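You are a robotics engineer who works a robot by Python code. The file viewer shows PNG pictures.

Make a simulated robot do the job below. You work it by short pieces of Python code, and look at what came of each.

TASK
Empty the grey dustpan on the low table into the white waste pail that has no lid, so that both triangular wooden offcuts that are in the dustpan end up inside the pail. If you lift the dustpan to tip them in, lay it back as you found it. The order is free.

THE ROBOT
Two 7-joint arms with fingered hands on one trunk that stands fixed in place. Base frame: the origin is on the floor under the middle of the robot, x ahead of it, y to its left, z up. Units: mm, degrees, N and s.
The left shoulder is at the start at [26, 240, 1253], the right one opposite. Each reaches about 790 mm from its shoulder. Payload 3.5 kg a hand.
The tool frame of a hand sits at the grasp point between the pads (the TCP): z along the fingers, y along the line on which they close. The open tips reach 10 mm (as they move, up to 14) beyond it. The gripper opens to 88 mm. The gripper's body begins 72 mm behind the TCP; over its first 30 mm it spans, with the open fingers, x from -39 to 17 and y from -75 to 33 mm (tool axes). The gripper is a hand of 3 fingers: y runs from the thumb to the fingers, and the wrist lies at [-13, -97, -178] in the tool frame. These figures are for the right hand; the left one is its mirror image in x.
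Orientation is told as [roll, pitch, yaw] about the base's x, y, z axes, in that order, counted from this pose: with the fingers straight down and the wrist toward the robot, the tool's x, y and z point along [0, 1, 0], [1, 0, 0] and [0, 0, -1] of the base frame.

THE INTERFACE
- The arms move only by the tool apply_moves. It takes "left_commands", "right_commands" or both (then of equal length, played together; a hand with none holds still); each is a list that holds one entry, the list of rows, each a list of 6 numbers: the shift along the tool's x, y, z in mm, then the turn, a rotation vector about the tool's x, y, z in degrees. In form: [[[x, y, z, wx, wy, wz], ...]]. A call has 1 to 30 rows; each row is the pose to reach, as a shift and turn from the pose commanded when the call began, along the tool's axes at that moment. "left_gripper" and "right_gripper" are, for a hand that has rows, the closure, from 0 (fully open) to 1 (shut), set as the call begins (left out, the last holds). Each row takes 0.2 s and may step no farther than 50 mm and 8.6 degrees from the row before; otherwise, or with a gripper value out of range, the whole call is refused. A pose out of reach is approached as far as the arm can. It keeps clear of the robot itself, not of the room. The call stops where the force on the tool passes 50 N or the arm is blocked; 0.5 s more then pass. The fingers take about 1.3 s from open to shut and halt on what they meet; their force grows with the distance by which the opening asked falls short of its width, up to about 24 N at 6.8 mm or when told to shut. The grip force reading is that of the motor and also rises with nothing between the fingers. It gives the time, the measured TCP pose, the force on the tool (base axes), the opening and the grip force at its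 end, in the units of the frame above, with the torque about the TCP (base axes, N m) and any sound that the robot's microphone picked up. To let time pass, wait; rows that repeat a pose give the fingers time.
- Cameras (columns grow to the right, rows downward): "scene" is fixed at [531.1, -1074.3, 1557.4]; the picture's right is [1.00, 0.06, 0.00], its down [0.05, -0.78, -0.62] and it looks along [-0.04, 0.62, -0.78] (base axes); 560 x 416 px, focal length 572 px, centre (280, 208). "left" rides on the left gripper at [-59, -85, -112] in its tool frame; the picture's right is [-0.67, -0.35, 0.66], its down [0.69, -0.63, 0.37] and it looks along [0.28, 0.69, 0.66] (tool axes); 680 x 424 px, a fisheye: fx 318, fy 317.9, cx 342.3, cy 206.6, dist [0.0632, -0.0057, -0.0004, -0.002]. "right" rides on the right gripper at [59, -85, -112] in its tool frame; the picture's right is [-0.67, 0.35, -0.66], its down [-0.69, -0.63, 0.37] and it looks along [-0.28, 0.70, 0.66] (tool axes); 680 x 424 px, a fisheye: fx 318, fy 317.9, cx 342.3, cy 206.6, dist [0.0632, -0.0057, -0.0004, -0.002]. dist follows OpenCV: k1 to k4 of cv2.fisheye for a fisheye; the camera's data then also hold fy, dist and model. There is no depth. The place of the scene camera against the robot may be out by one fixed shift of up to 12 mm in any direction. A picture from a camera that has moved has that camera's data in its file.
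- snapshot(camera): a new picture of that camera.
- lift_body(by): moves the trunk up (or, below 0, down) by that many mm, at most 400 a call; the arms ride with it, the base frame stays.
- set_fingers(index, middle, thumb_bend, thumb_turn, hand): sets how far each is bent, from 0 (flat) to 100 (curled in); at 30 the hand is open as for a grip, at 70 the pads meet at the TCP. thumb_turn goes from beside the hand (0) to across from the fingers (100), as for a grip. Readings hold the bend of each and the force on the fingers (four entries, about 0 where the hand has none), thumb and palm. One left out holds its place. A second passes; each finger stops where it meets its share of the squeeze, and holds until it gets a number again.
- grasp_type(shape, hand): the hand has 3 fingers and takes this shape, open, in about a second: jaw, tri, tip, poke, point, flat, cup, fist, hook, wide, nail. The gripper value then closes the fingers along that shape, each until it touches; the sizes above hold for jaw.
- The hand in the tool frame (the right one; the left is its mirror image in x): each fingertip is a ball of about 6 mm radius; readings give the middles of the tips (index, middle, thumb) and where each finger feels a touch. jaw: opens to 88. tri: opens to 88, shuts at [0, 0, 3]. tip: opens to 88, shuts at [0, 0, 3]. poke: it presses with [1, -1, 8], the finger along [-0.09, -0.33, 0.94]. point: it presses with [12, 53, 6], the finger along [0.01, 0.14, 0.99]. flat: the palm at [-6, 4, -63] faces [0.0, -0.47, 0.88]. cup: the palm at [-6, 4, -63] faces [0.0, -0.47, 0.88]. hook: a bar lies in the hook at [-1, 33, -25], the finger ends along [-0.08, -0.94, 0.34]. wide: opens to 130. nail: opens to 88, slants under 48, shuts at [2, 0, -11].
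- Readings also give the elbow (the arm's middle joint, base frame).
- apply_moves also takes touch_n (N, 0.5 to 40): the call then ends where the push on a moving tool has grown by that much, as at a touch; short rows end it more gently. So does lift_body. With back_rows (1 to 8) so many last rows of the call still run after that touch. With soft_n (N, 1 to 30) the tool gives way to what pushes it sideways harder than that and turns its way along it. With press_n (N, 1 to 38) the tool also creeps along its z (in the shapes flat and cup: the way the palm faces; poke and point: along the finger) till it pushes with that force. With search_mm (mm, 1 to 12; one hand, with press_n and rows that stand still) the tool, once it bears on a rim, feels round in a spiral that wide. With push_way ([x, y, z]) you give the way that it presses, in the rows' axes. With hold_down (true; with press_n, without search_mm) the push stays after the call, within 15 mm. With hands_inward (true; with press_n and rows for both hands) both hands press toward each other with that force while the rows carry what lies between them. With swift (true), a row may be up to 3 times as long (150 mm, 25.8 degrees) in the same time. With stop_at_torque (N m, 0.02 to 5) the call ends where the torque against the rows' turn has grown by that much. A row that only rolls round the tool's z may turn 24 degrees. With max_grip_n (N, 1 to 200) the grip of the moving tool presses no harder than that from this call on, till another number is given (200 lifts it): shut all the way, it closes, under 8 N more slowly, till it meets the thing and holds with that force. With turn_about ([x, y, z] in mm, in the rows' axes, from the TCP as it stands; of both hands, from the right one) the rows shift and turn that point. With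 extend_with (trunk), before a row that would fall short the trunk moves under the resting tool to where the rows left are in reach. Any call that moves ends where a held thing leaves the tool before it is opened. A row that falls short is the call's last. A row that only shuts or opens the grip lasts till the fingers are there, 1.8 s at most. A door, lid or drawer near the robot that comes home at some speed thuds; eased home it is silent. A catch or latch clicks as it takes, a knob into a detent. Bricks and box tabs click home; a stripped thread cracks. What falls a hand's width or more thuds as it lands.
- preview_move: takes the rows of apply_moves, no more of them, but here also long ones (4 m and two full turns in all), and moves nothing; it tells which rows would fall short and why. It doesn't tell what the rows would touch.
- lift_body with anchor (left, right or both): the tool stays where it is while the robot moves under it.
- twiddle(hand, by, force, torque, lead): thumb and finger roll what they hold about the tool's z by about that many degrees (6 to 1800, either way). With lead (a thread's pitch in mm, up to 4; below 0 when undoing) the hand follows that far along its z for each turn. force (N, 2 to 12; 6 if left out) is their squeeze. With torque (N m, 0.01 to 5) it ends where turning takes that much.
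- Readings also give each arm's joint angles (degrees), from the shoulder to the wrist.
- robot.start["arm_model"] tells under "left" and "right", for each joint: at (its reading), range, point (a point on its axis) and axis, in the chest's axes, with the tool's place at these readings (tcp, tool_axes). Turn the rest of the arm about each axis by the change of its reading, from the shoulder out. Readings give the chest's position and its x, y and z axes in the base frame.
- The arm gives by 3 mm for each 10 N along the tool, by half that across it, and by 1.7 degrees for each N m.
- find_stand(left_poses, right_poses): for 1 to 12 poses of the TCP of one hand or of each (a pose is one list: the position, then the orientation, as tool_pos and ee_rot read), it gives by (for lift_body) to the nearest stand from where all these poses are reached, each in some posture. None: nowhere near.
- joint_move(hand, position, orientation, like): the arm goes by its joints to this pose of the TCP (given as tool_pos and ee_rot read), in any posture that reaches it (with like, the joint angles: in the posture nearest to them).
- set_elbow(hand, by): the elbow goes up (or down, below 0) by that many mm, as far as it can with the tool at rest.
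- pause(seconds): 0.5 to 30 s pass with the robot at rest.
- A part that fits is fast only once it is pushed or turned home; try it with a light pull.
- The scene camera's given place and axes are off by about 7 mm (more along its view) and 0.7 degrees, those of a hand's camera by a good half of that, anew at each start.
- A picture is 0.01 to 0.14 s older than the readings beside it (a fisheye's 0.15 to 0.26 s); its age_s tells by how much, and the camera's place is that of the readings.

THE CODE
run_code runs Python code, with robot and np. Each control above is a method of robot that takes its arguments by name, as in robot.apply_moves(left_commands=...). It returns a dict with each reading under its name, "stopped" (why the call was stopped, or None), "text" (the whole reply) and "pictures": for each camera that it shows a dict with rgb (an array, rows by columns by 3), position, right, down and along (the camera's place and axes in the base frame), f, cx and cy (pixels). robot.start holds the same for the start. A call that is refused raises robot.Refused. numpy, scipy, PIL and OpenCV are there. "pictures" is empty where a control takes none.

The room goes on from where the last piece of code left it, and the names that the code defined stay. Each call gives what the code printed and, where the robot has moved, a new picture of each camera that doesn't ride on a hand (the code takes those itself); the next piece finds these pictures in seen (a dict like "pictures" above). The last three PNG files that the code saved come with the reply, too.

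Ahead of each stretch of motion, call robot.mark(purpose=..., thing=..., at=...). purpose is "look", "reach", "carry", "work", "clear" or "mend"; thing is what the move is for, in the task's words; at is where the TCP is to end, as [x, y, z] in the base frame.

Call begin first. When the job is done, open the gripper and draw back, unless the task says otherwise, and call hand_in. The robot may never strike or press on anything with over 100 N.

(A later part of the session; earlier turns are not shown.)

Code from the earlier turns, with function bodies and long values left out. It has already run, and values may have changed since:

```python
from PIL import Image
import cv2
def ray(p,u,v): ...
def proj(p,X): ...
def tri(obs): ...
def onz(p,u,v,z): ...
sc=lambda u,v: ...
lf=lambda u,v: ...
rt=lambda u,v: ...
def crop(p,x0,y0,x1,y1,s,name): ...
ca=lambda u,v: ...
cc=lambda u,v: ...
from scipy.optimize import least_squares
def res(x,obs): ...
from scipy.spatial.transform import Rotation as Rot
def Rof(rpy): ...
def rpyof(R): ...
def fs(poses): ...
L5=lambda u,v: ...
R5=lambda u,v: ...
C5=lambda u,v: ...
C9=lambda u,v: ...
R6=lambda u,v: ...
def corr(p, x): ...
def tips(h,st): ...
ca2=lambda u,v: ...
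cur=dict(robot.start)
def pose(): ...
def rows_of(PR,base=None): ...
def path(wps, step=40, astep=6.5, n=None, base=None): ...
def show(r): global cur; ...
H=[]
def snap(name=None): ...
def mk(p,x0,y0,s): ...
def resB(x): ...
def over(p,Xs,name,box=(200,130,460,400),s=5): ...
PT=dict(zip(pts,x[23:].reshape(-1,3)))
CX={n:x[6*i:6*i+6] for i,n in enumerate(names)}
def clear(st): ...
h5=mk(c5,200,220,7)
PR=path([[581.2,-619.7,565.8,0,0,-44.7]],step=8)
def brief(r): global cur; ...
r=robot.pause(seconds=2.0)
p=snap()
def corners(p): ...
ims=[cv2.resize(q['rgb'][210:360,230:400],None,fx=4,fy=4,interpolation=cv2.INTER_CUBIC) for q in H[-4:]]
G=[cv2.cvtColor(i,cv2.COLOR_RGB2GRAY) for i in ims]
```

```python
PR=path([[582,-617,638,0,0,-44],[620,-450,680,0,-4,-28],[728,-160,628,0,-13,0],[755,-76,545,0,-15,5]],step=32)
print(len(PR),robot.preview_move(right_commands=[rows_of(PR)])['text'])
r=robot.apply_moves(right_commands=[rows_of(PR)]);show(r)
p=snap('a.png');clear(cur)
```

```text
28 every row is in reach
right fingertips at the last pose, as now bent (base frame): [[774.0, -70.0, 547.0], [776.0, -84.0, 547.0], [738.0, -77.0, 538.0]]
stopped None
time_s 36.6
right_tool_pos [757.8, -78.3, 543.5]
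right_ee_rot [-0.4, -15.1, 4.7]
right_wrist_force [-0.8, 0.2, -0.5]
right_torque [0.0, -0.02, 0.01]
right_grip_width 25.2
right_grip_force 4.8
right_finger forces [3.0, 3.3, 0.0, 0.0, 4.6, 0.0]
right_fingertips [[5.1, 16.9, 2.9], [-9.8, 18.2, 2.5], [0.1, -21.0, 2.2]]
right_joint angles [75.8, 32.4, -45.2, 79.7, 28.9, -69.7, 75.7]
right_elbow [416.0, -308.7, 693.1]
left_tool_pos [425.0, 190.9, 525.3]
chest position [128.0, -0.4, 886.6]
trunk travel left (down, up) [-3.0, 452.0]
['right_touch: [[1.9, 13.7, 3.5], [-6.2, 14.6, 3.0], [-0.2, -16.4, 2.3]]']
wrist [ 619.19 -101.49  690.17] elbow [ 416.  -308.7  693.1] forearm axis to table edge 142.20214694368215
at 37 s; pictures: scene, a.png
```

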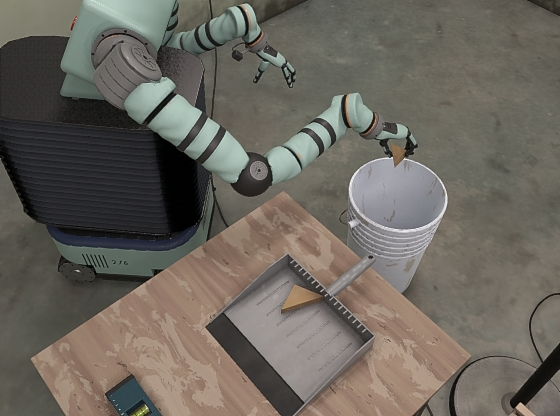

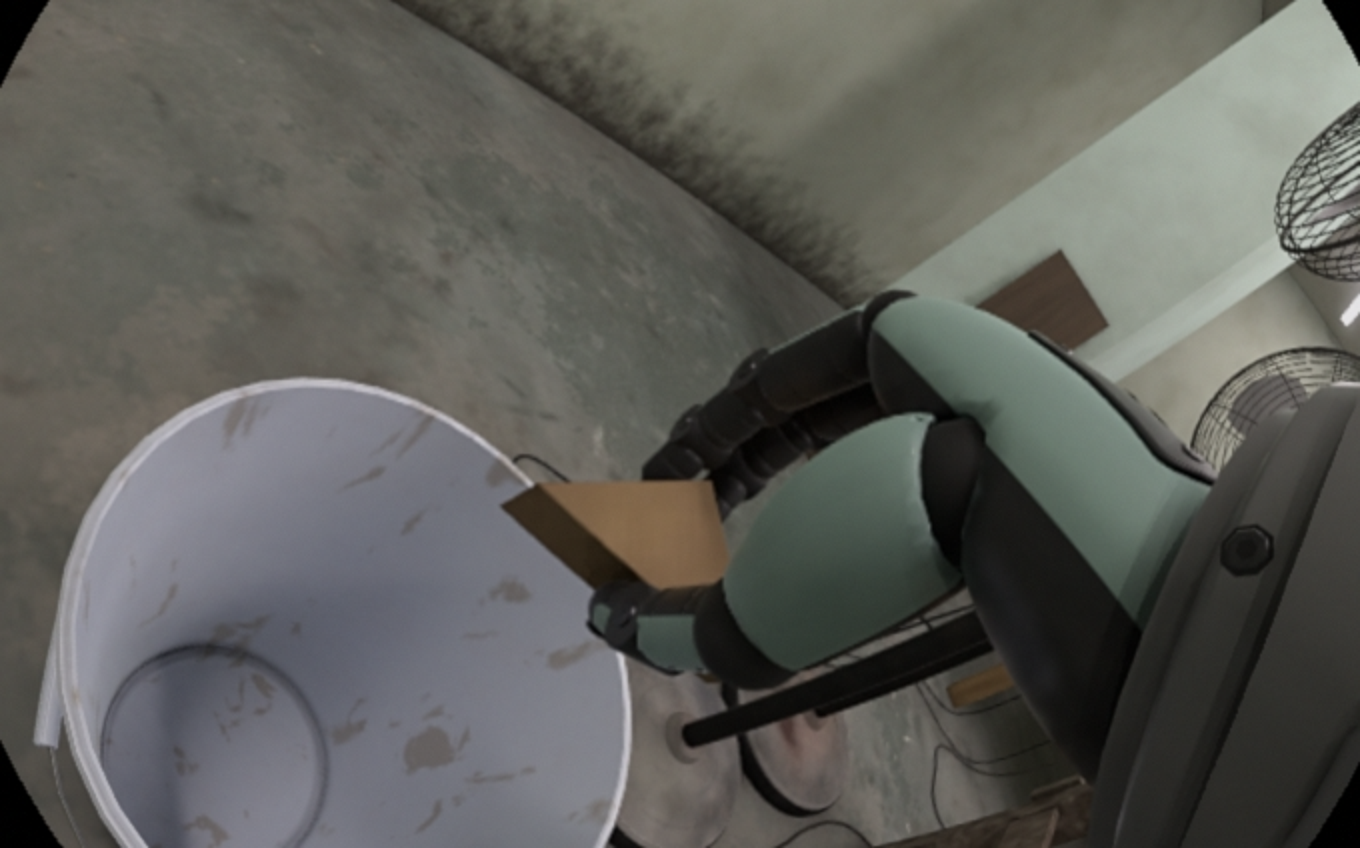

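```python
g=mk(corr(H[-1],CX['right']),0,0,2)
ob=[g(*q) for q in [(305,383),(140,455),(73,580),(75,720),(140,845),(450,425),(520,477),(627,700),(612,840)]]
rr=least_squares(lambda c:[np.linalg.norm(onz(*o,389)[:2]-c[:2])-c[2] for o in ob],[779,-75,126]);print(rr.x,rr.fun)
assert np.linalg.norm(rr.x[:2]-[779,-74])<20
PR=path([[762,-76,470,0,-15,5]],step=25)
pv=robot.preview_move(right_commands=[rows_of(PR)])['text'];print(pv)
if 'every row' in pv:
    robot.mark(purpose='carry',thing='smaller triangular wooden offcut into the white waste pail',at=[762,-76,470])
    r=robot.apply_moves(right_commands=[rows_of(PR)]);show(r);clear(cur);p=snap('a.png')
```

```text
[779.1  -73.64 127.77] [ 1.53  0.72  0.48 -0.06 -2.21 -0.98 -0.73 -1.4   2.65]
every row is in reach
right fingertips at the last pose, as now bent (base frame): [[779.0, -67.0, 474.0], [781.0, -81.0, 474.0], [742.0, -75.0, 464.0]]
stopped None
time_s 38.3
right_tool_pos [762.2, -73.8, 470.6]
right_ee_rot [0.2, -15.1, 5.0]
right_wrist_force [-0.3, 0.0, 0.6]
right_torque [0.01, -0.03, 0.02]
right_grip_width 24.7
right_grip_force 4.9
right_finger forces [3.7, 3.6, 0.0, 0.0, 4.6, 0.0]
right_fingertips [[5.1, 16.9, 2.9], [-8.8, 17.7, 2.9], [-0.3, -20.5, 3.1]]
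right_joint angles [74.6, 27.5, -49.6, 65.7, 18.9, -54.9, 76.2]
right_elbow [410.2, -285.7, 678.6]
left_tool_pos [425.0, 190.9, 525.4]
chest position [128.0, -0.4, 886.5]
trunk travel left (down, up) [-3.0, 452.0]
['right_touch: [[2.2, 13.8, 3.1], [-6.6, 15.2, 2.8], [0.1, -15.8, 2.9]]']
wrist [623.91 -99.57 617.14] elbow [ 410.2 -285.7  678.6] forearm axis to table edge 105.95376366496897
at 38 s; pictures: scene, a.png
```

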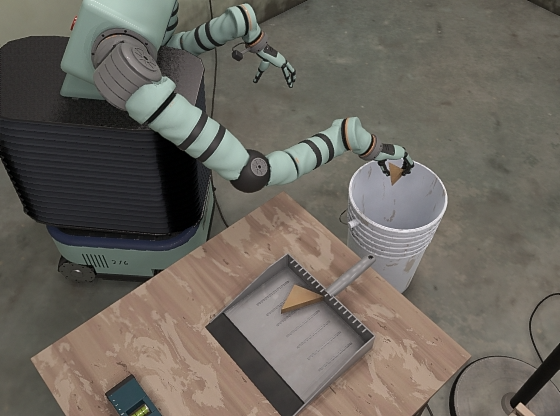

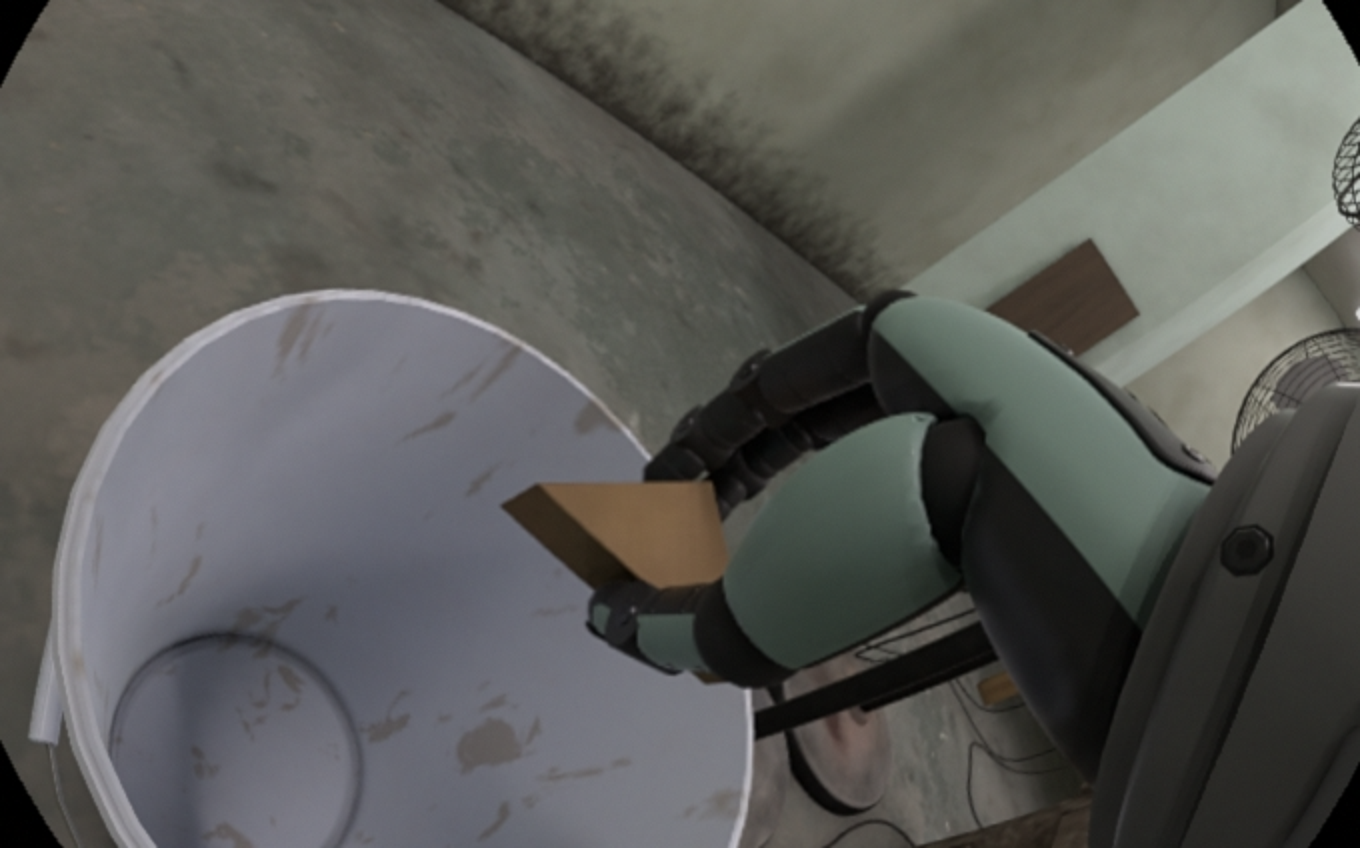

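```python
robot.mark(purpose='clear',thing='smaller triangular wooden offcut',at=[762,-74,470])
r=robot.apply_moves(right_commands=[[[0,0,0,0,0,0]]],right_gripper=0.33);show(r);print(r['text'][-300:])
p=snap('a.png')
```

```text
stopped None
time_s 39.7
right_tool_pos [762.3, -73.9, 470.8]
right_ee_rot [0.2, -15.1, 5.0]
right_wrist_force [0.3, 0.0, -0.2]
right_torque [-0.02, 0.01, 0.0]
right_grip_width 59.5
right_grip_force 0.0
right_finger forces [0.0, 0.0, 0.1, 0.0, 0.0, 0.0]
right_fingertips [[5.6, 34.9, 3.3], [-9.4, 36.2, 3.1], [0.4, -35.9, 2.7]]
right_joint angles [74.6, 27.5, -49.6, 65.7, 18.9, -54.9, 76.2]
right_elbow [410.2, -285.7, 678.6]
left_tool_pos [424.7, 191.2, 526.0]
chest position [128.0, -0.4, 886.5]
trunk travel left (down, up) [-3.0, 452.0]
[]
18.9, -54.9, 76.2]
right_elbow: [410.2, -285.7, 678.6]
right joints allow a turn about the tool's z of: [70.0, -40.0]
trunk travel left (down, up): [-3.0, 452.0]
chest position: [128.0, -0.4, 886.5]
chest axes: [[0.86, -0.0001, -0.5104], [0.0, 1.0, -0.0001], [0.5104, 0.0001, 0.86]]
heard: thud, thud
at 40 s; pictures: scene, a.png
```

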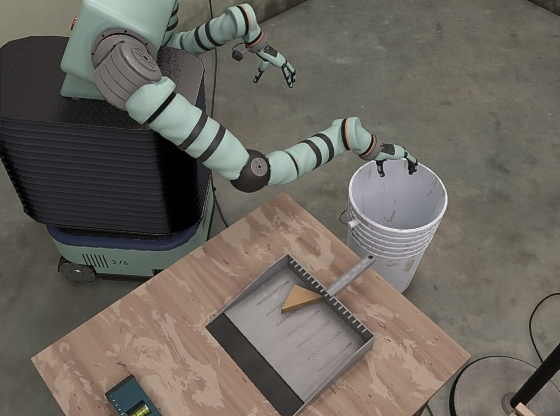

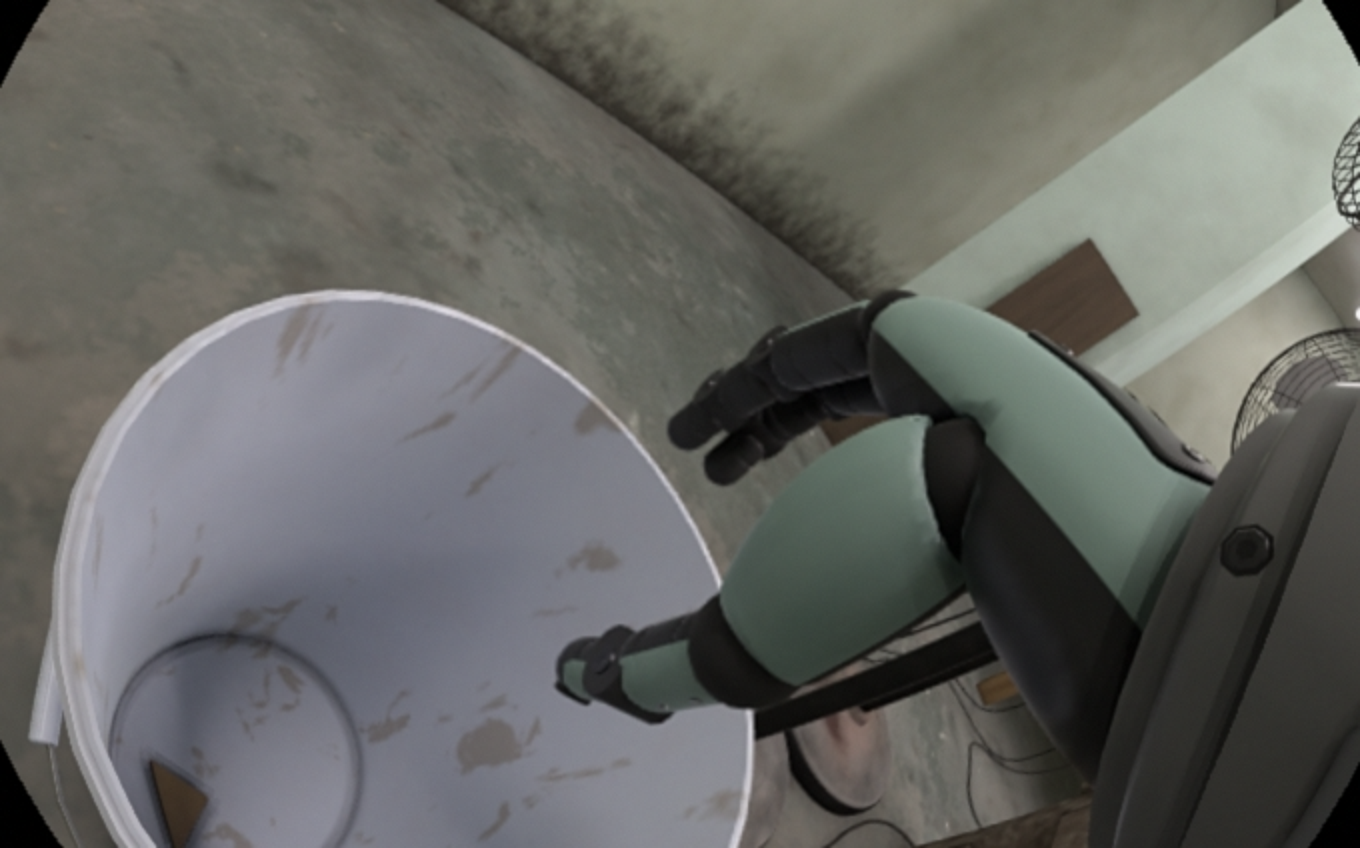

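```python
An=np.array([[521.3,-486.8,573.3],[499.3,-544.8,573.3],[579.5,-509.5,573.3]])
u1=An[0]-An[1];u1/=np.linalg.norm(u1);u2=An[2]-An[1];u2/=np.linalg.norm(u2);bis=(u1+u2)/np.linalg.norm(u1+u2)
yawA=np.degrees(np.arctan2(bis[1],bis[0]))-90;G=An[1]+41*bis;print(G,yawA)
# teeth tips
print([onz(*h5(*q),597) for q in [(405,595),(335,510),(325,690),(247,605)]])
PR=path([[755,-82,560,0,-15,4],[715,-170,632,0,-12,-3],[590,-410,675,0,-3,-32],[G[0]+1,G[1]+2,635,0,0,yawA],[G[0],G[1],590,0,0,yawA]],step=42)
pv=robot.preview_move(right_commands=[rows_of(PR)])['text'];print(len(PR),pv)
if 'every row' in pv:
    robot.mark(purpose='mend',thing='larger triangular wooden offcut, gripped anew after it slipped back into the dustpan',at=[float(G[0]),float(G[1]),565.5])
    r=robot.apply_moves(right_commands=[rows_of(PR)]);show(r)
    p=snap();over(p,list(An)+list(tips('right',cur)),'a.png',box=(170,130,460,400))
```

```text
[ 527.53 -515.06  573.3 ] -43.50778908348272
[array([ 538.28, -480.67,  597.  ]), array([ 545.99, -473.85,  597.  ]), array([ 529.37, -471.92,  597.  ]), array([ 536.89, -464.64,  597.  ])]
22 every row is in reach
right fingertips at the last pose, as now bent (base frame): [[557.0, -536.0, 587.0], [547.0, -547.0, 587.0], [502.0, -491.0, 587.0]]
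stopped None
time_s 44.5
right_tool_pos [528.7, -515.0, 589.6]
right_ee_rot [0.2, 0.3, -43.3]
right_wrist_force [-0.2, -0.8, 0.0]
right_torque [0.0, -0.01, 0.01]
right_grip_width 60.2
right_grip_force 0.0
right_finger forces [0.1, 0.1, 0.1, 0.1, 0.1, 0.0]
right_fingertips [[5.6, 34.9, 3.3], [-9.4, 36.2, 3.1], [0.4, -35.9, 2.7]]
right_joint angles [10.0, 70.5, 17.6, 113.3, 64.4, -91.2, 92.3]
right_elbow [167.9, -523.2, 765.0]
left_tool_pos [424.3, 190.1, 526.6]
chest position [127.2, -1.6, 885.8]
trunk travel left (down, up) [-3.0, 452.0]
[]
at 44 s; pictures: scene, a.png
```

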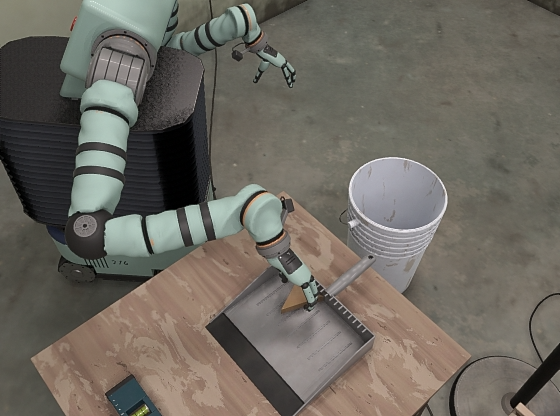

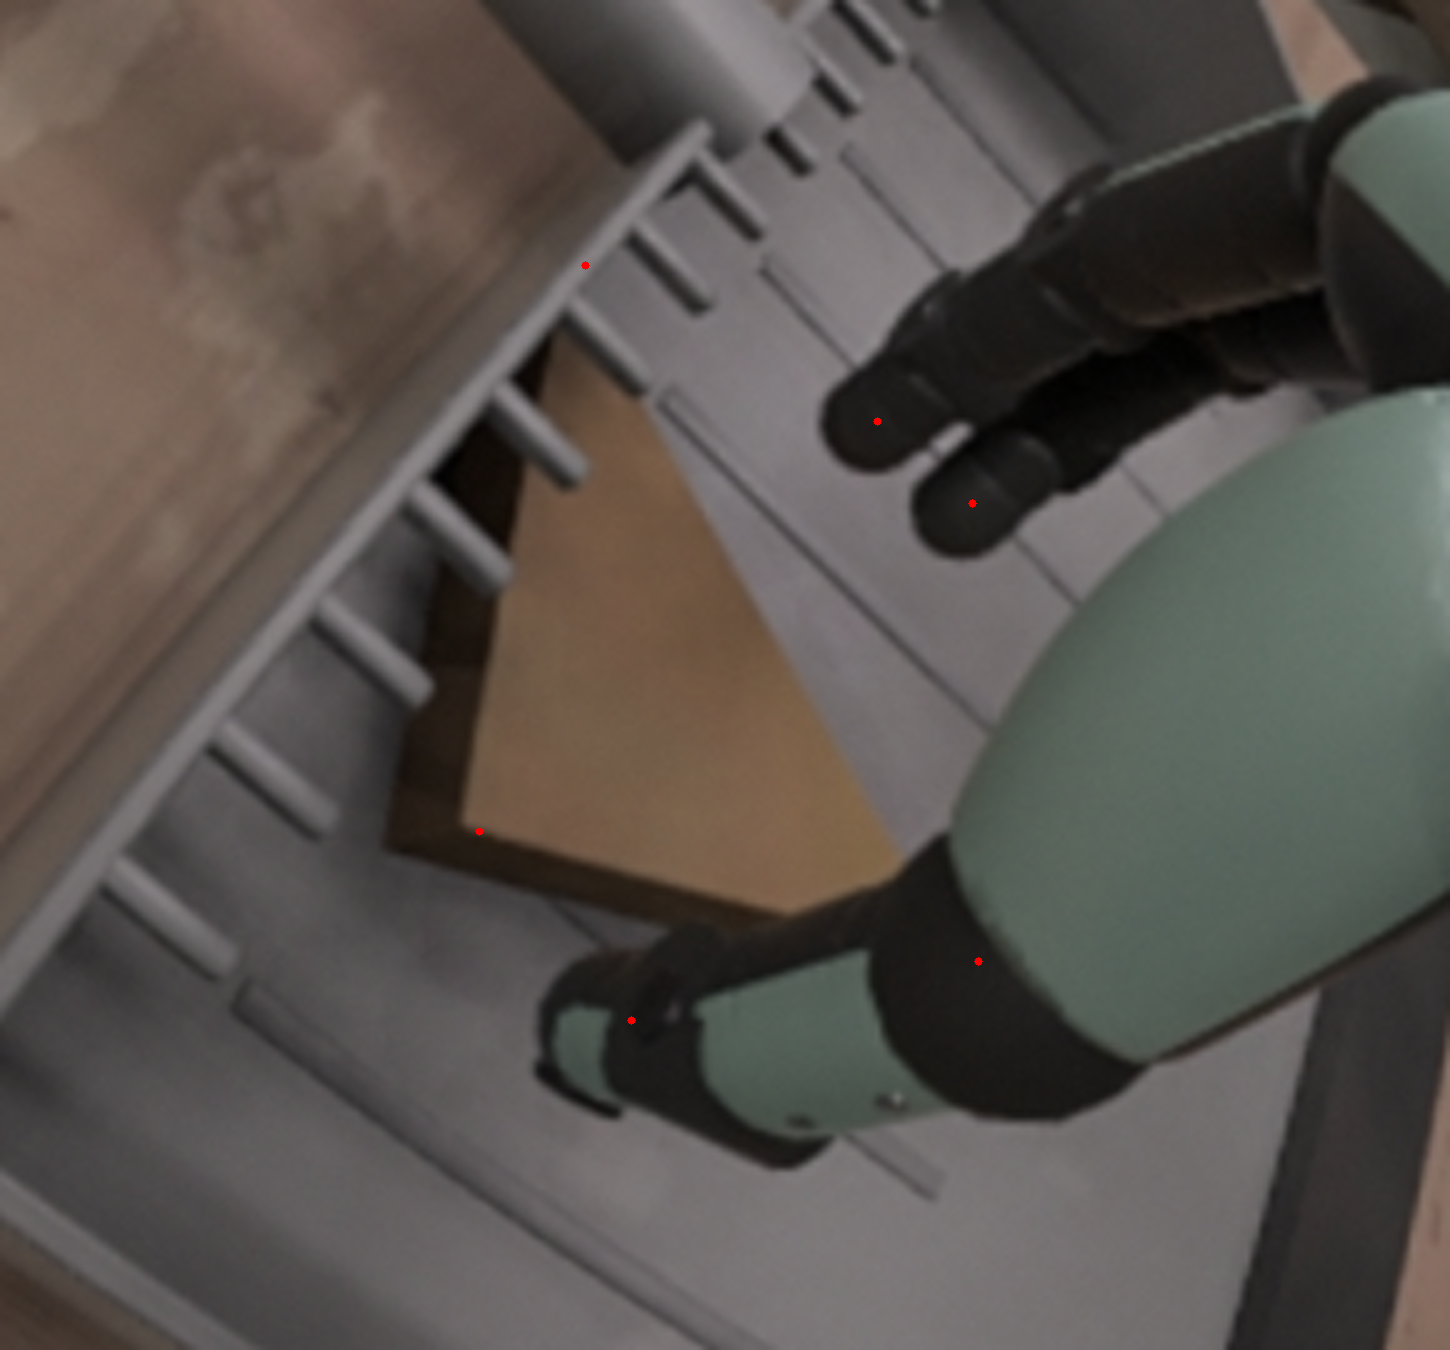

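```python
PR=path([[528.3,-514.2,565.8,0,0,yawA]],step=8)
r=robot.apply_moves(right_commands=[rows_of(PR)],touch_n=4);brief(r)
if r['stopped'] is None:
    r=robot.apply_moves(right_commands=[[[0,0,0,0,0,0]]],right_gripper=0.84,max_grip_n=5);brief(r)
print(r['right_bend'],r.get('right_mean force'))
p=snap();over(p,list(An)+list(tips('right',cur)),'a.png',box=(170,130,460,400))
```

```text
46.9 None [527.4, -515.1, 566.3] w 60.2 f 0.1 [0.1, 0.1, 0.0, 0.0, 0.0, 0.0] [[5.6, 34.9, 3.3], [-9.4, 36.2, 3.1], [0.4, -35.9, 2.7]] None
48.2 None [527.2, -515.3, 566.1] w 30.6 f 4.9 [4.0, 0.0, 0.1, 0.0, 4.0, 0.0] [[4.8, 21.4, 3.8], [-8.4, 18.0, 3.1], [0.1, -24.2, 2.8]] [[7.2, 17.9, 4.4], None, [2.0, -20.5, 2.8]]
[56.0, 59.0, 55.0, 100.0] [-0.31, -0.22, 0.1]
at 48 s; pictures: scene, a.png
```

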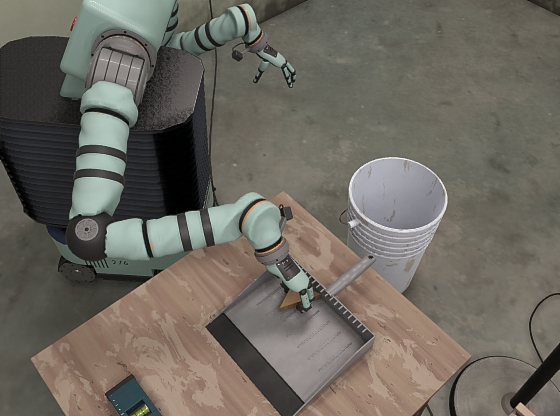

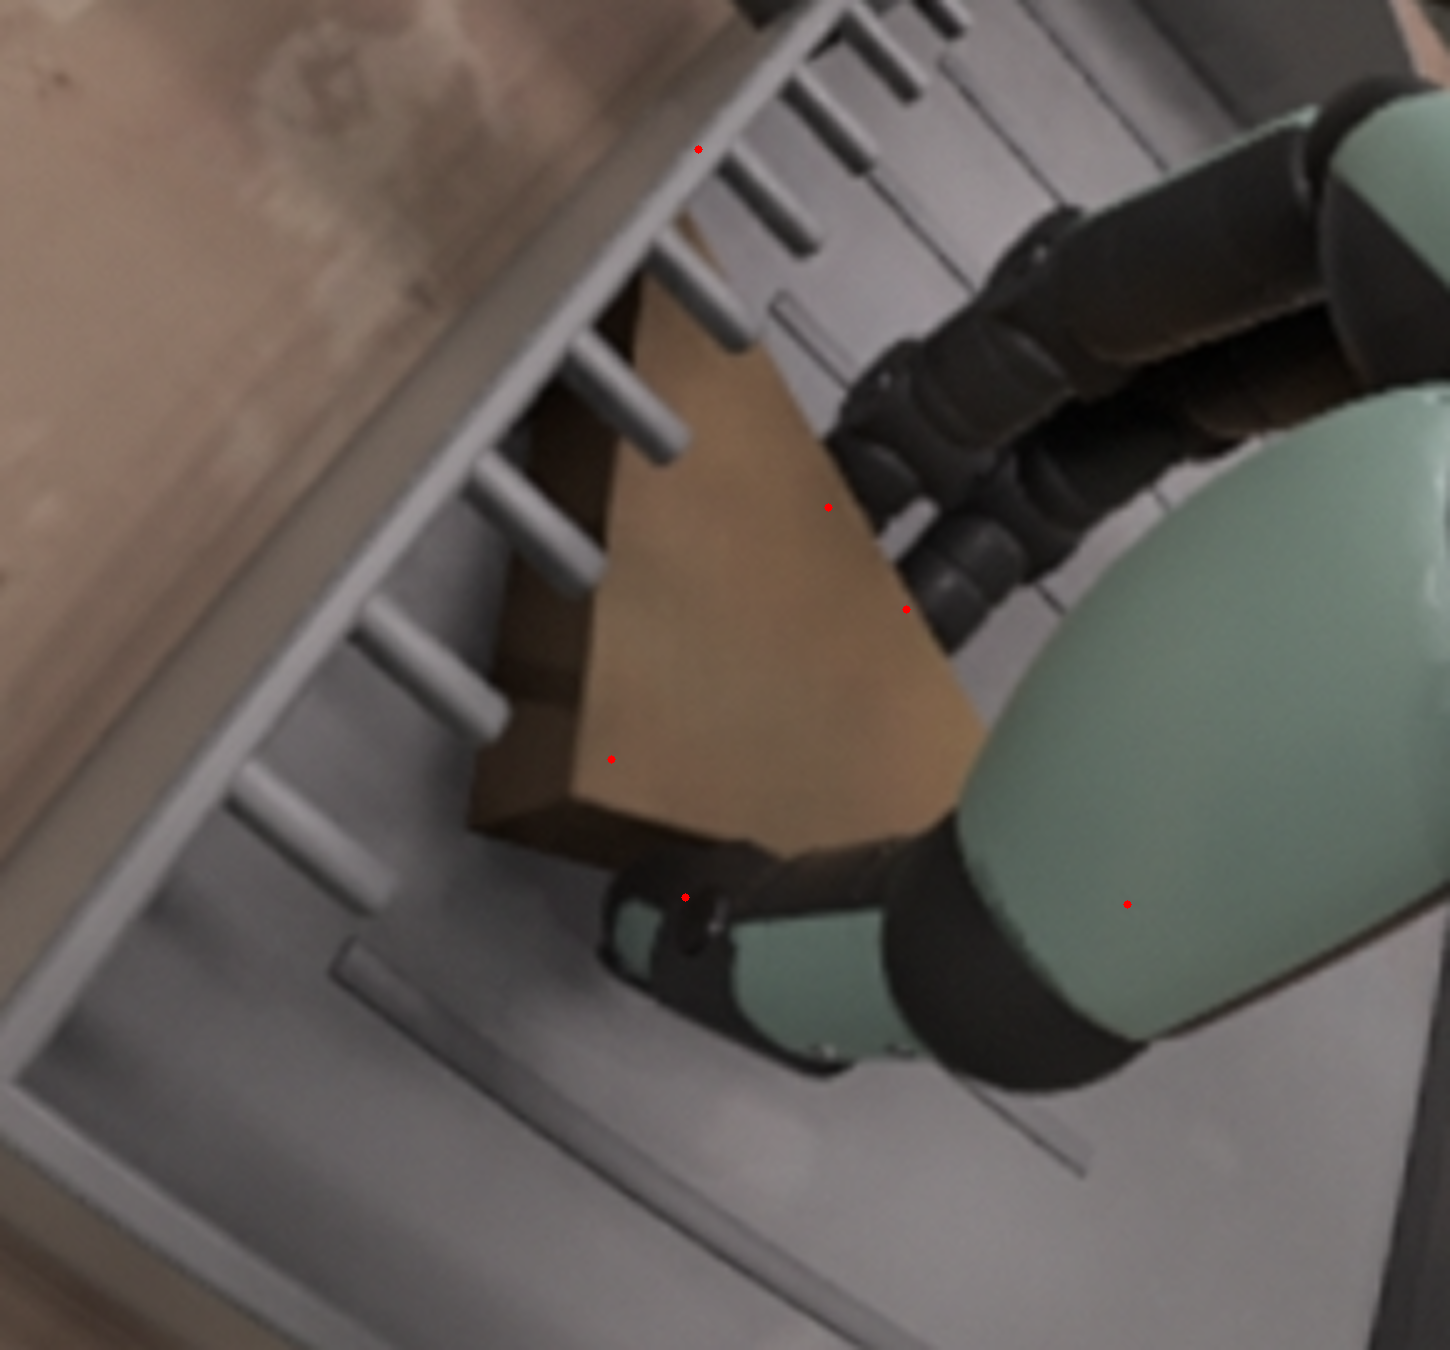

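```python
robot.mark(purpose='carry',thing='larger triangular wooden offcut into the white waste pail',at=[762,-76,470])
r=robot.apply_moves(right_commands=[[[x_,0,-z,0,0,0] for x_,z in ((-1,2),(-3,5),(-7,8),(-12,10),(-17,12),(-21,14),(-23,16))]]);brief(r)
p=snap();over(p,list(tips('right',cur)),'a.png',box=(170,130,460,400))
if r['stopped'] is None:
    r=robot.pause(seconds=1.5);brief(r)
    p=snap();over(p,list(tips('right',cur)),'b.png',box=(170,130,460,400))
```

```text
50.0 None [512.2, -533.9, 581.0] w 16.5 f 5.8 [1.0, 0.0, 0.1, 0.1, 1.0, 0.0] [[5.2, 11.4, 3.1], [-9.0, 11.8, 3.0], [0.7, -13.8, 0.2]] [[7.5, 6.6, 4.1], None, [1.7, -8.2, 2.7]]
51.5 None [511.9, -533.5, 580.6] w 12.3 f 1.3 [0.4, 0.1, 0.1, 0.0, 0.4, 0.1] [[5.3, 10.2, 4.8], [-9.6, 9.3, 3.3], [-0.2, -14.9, 1.6]] [[6.9, 5.4, 3.9], None, [2.0, -9.1, 2.8]]
at 51 s; pictures: scene, a.png, b.png
```

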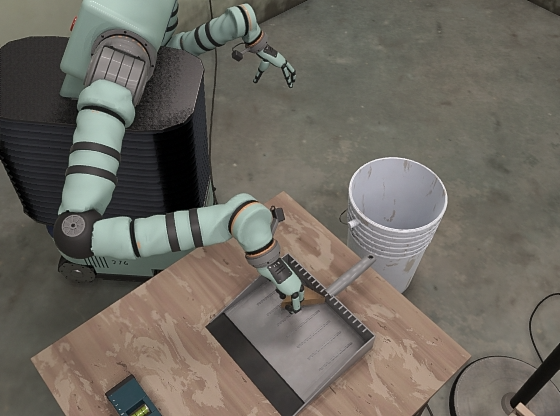

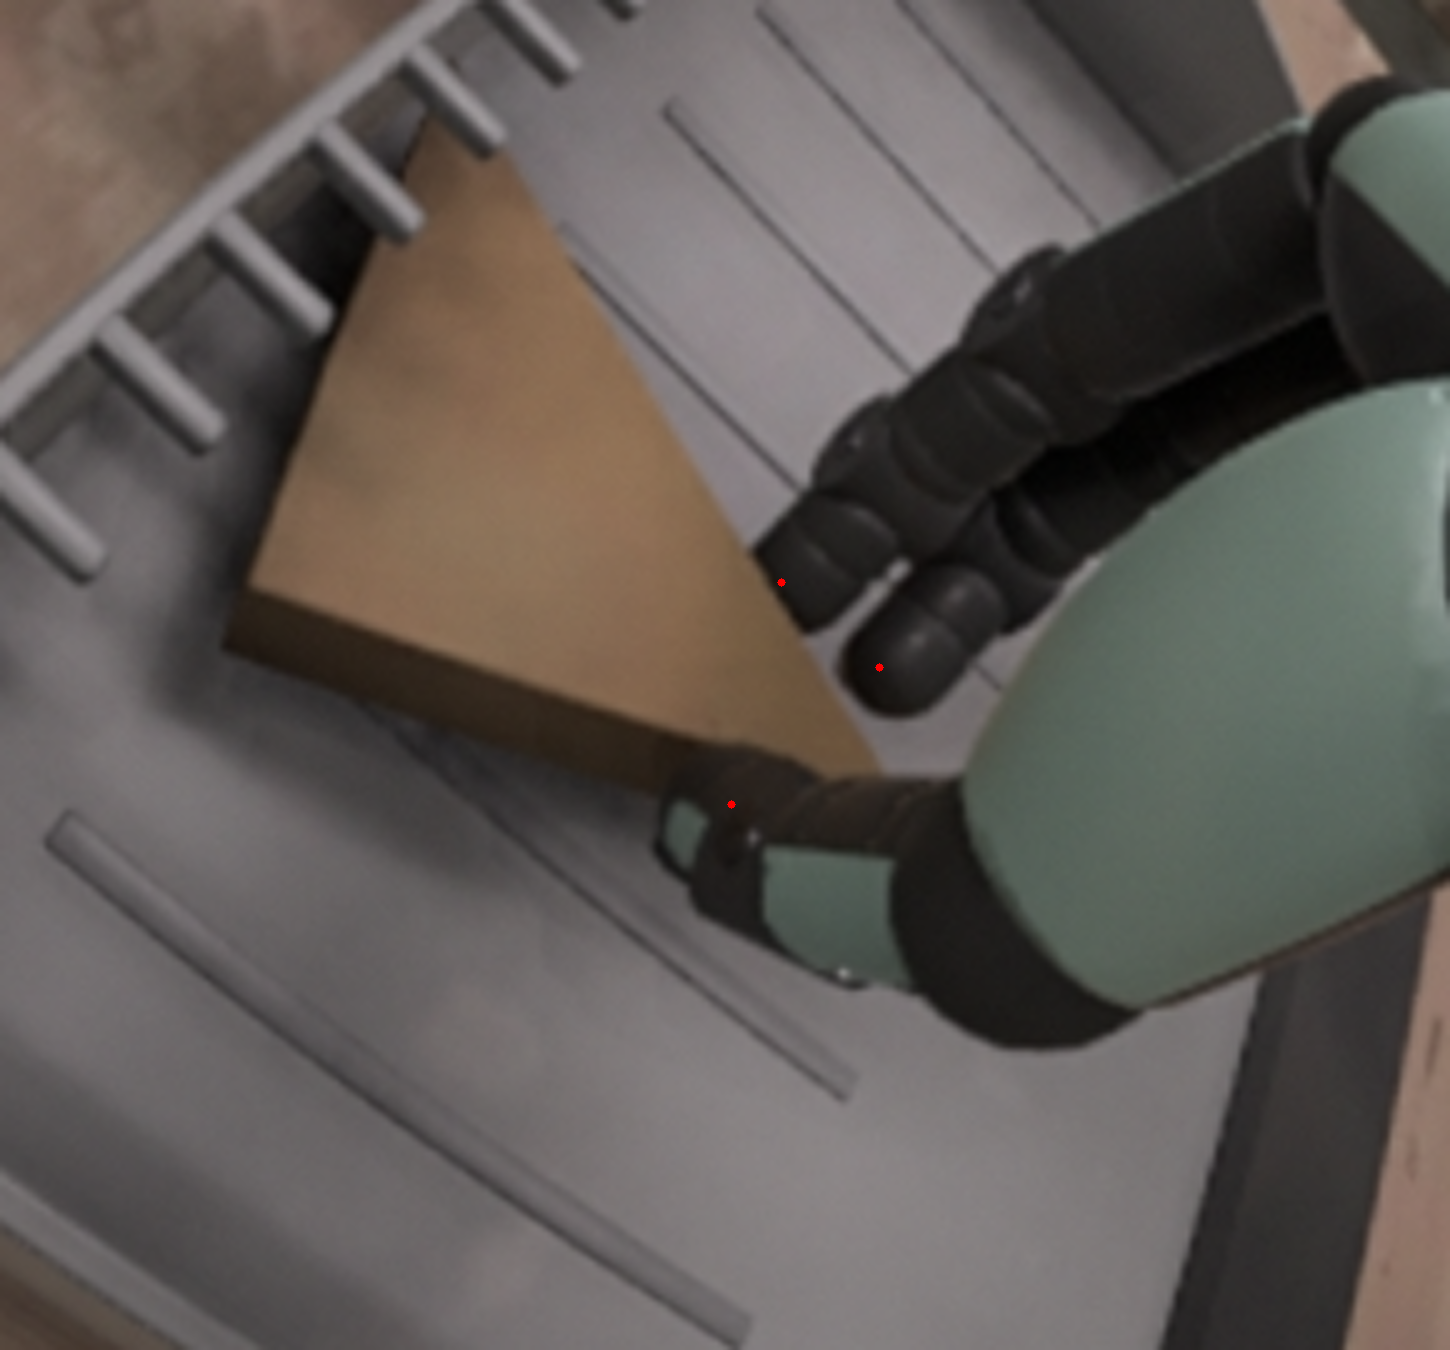

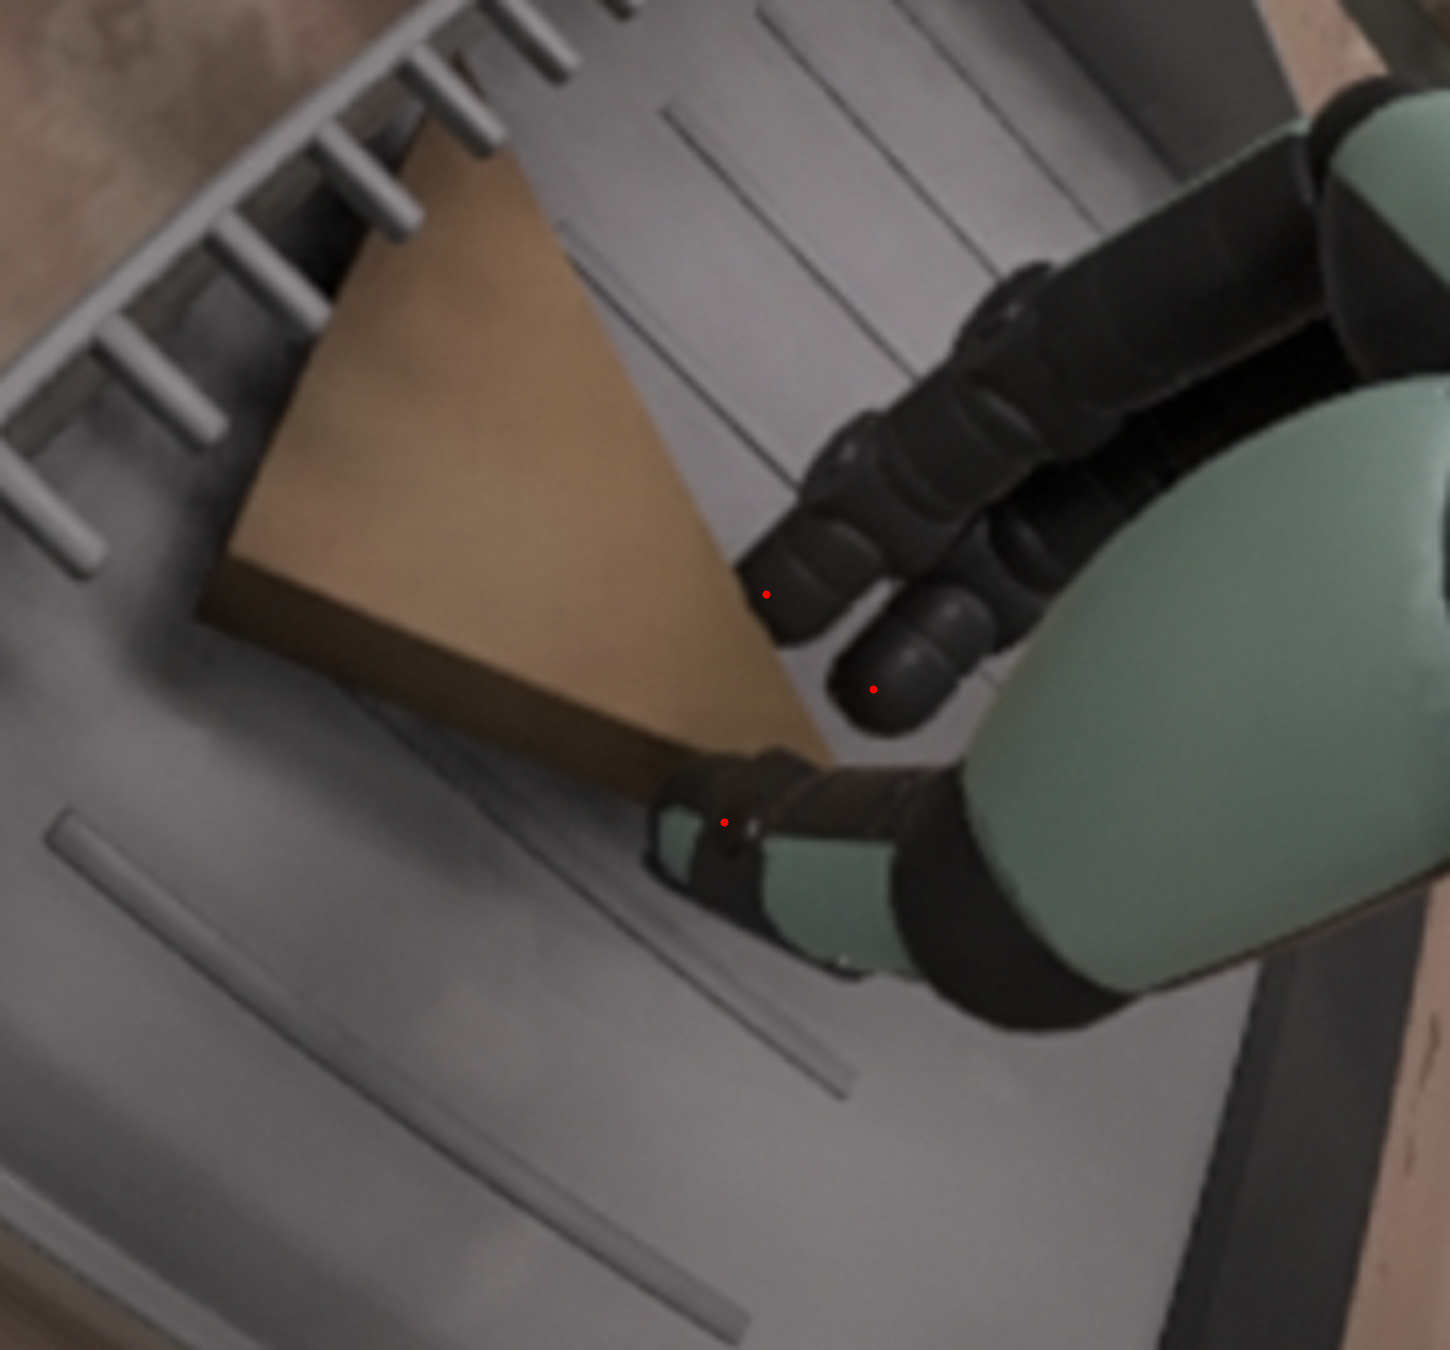

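```python
for yw in [-135,-120,-105,-90,-75,0,30,45,60,75,90,105,115,130]:
    print(yw,fs([[528,-508,566,0,0,yw]]),fs([[490,-550,566,0,0,yw]]))
for yw in [-110,-90,45,75,90,114]:
    PR=path([[512,-533,660,0,0,-43.5],[520,-520,660,0,0,yw],[528,-508,566,0,0,yw]],step=60,astep=10)
    print(yw,len(PR),robot.preview_move(right_commands=[rows_of(PR)])['text'])
```

```text
-135 by: 0.0 by: 0.0
-120 by: 0.0 by: 0.0
-105 by: 0.0 by: 0.0
-90 by: 0.0 by: 0.0
-75 by: 0.0 by: 0.0
0 by: 0.0 by: 0.0
30 by: 0.0 by: 0.0
45 by: 0.0 by: 0.0
60 by: 0.0 by: 0.0
75 by: 0.0 by: 0.0
90 by: 0.0 by: 0.0
105 by: 0.0 by: 0.0
115 by: None by: None
130 by: None by: None
-110 17 every row is in reach
right fingertips at the last pose, as now bent (base frame): [[529.0, -517.0, 563.0], [516.0, -512.0, 564.0], [533.0, -492.0, 565.0]]
-90 14 every row is in reach
right fingertips at the last pose, as now bent (base frame): [[533.0, -516.0, 563.0], [519.0, -516.0, 564.0], [528.0, -491.0, 565.0]]
45 20 every row is in reach
right fingertips at the last pose, as now bent (base frame): [[531.0, -495.0, 563.0], [541.0, -505.0, 564.0], [517.0, -517.0, 565.0]]
75 24 every row is in reach
right fingertips at the last pose, as now bent (base frame): [[525.0, -495.0, 563.0], [539.0, -499.0, 564.0], [524.0, -520.0, 565.0]]
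90 26 every row is in reach
right fingertips at the last pose, as now bent (base frame): [[523.0, -496.0, 563.0], [537.0, -496.0, 564.0], [528.0, -521.0, 565.0]]
114 30 right hand would fall short: row 23, 24, 25, 26, 27, 28 (row 23: joint 5 at its end (1 is at the shoulder); short by 1.0 mm and 5.0 degrees; another posture of the arm reaches the last pose; with extend_with the robot looks for a place from which the rows are in reach)
right fingertips at the last pose, as now bent (base frame): [[519.0, -499.0, 563.0], [532.0, -493.0, 564.0], [534.0, -520.0, 565.0]]
at 51 s; pictures: scene
```

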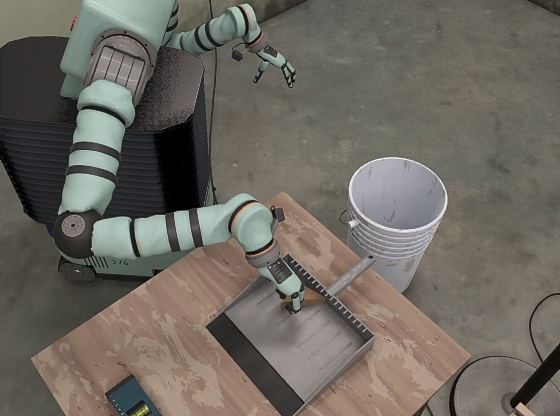

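```python
for yw in [100,107,114,120]:
  for ro,pi in [(-30,0),(-30,-10),(-30,10),(-22,0)]:
    PR=path([[512,-533,660,0,0,-43.5],[500,-535,650,ro,pi,yw],[528,-508,566,ro,pi,yw]],step=70,astep=12)
    print(yw,ro,pi,fs([[528,-508,566,ro,pi,yw]]),robot.preview_move(right_commands=[rows_of(PR)])['text'].split('\n')[0][:230])
cL=corr(H[-1],CX['right']);hL=mk(cL,170,130,5)
# fit rigid prism
Lg=62.4;TH=17.8
M=np.array([[0,0,0],[0,0,-TH],[Lg,0,0],[0,Lg,0]],float) # apex top, apex bottom, c2 top, c1 top
def edge_res(cam,X0,X1,uv):
    P=proj(cam,np.linspace(X0,X1,200));return np.linalg.norm(P-uv,axis=1).min()
def rf(q):
    R=Rot.from_euler('xyz',q[3:],degrees=True).as_matrix();Mm=M*[1,-1,1];W=q[:3]+Mm@R.T
    r=list(proj(cL,W[0])[0]-hL(230,548)[1:])+list(proj(cL,W[1])[0]-hL(195,612)[1:])+list(proj(cL,W[2])[0]-hL(462,48)[1:])
    r+=[edge_res(cL,W[2],W[3],hL(835,765)[1:]),edge_res(cL,W[0],W[3],hL(710,752)[1:]),(W[2][2]-573.3)]
    rf.W=W;return r
rr=least_squares(rf,[521,-487,575,-10,0,-21]);rf(rr.x);print(rr.x,rr.fun,rf.W)
nW=np.array([0.711,0.703]);print('dist from wall',(PT['pc'][:2]-rf.W[:,:2])@nW)
```

```text
100 -30 0 by: 0.0 every row is in reach
100 -30 -10 by: 0.0 every row is in reach
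100 -30 10 by: 0.0 every row is in reach
100 -22 0 by: 0.0 every row is in reach
107 -30 0 by: 0.0 every row is in reach
107 -30 -10 by: 0.0 right hand would fall short: row 22 (row 22: joint 5 at its end (1 is at the shoulder); short by 1.0 mm and 3.0 degrees; another posture of the arm reaches the last pose; with extend_with the robot looks for a place from which the
107 -30 10 by: 0.0 every row is in reach
107 -22 0 by: 0.0 every row is in reach
114 -30 0 by: 0.0 every row is in reach
114 -30 -10 by: None right hand would fall short: row 20, 21, 22, 23 (row 20: joint 5 at its end (1 is at the shoulder); short by 1.0 mm and 5.0 degrees; another posture of the arm reaches the last pose; with extend_with the robot looks for a place fr
114 -30 10 by: 0.0 every row is in reach
114 -22 0 by: 0.0 every row is in reach
120 -30 0 by: 0.0 right hand would fall short: row 24 (row 24: joint 5 at its end (1 is at the shoulder); short by 1.0 mm and 3.0 degrees; another posture of the arm reaches the last pose; with extend_with the robot looks for a place from which the
120 -30 -10 by: None right hand would fall short: row 20, 21, 22, 23, 24, 25 (row 20: joint 5 at its end (1 is at the shoulder); short by 1.0 mm and 6.0 degrees; another posture of the arm reaches the last pose; with extend_with the robot looks for a 
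120 -30 10 by: 0.0 every row is in reach
120 -22 0 by: 0.0 right hand would fall short: row 22, 23 (row 22: joint 5 at its end (1 is at the shoulder); short by 2.0 mm and 4.0 degrees; another posture of the arm reaches the last pose; with extend_with the robot looks for a place from which
[ 529.61 -483.25  571.47   -9.67   -1.1   -28.86] [-0.04 -0.15 -0.1   0.46  0.26 -0.65  0.14  0.22 -0.63] [[ 529.61 -483.25  571.47]
 [ 528.46 -486.03  553.93]
 [ 584.25 -513.36  572.67]
 [ 499.74 -537.02  581.95]]
dist from wall [18.23 21.    0.55 77.27]
at 51 s; pictures: scene
```

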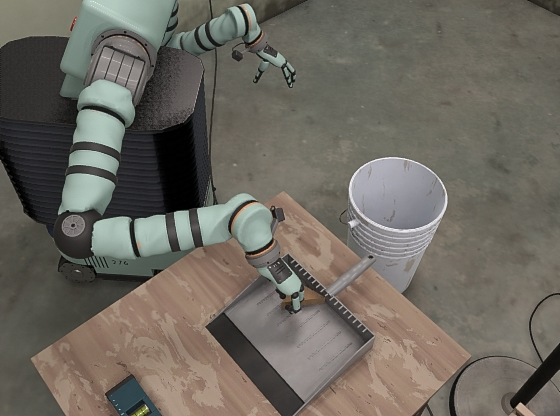

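```python
robot.mark(purpose='mend',thing='larger triangular wooden offcut, laid flat with its square corner clear of the wall',at=[512.9,-545.5,569])
r=robot.apply_moves(right_commands=[[[0,0,3,0,0,0],[-1,1,7,0,0,0],[-3,3.5,10,0,0,0],[-5.5,6.5,11.5,0,0,0],[-7.5,9,11.5,0,0,0]]]);brief(r);print(r['right_wrist_force'])
p=snap();over(p,list(An)+list(tips('right',cur)),'a.png',box=(170,130,460,400))
```

```text
53.0 stopped in row 5 (right hand): the held thing left the tool; the commanded pose is now the measured one [512.6, -540.1, 571.0] w 14.4 f 0.0 [0.0, 0.0, 0.0, 0.1, 0.0, 0.0] [[4.7, 13.3, 2.9], [-8.7, 13.5, 3.2], [1.3, -13.4, 1.7]] None
[-0.4, 0.5, -0.7]
at 53 s; pictures: scene, a.png
```

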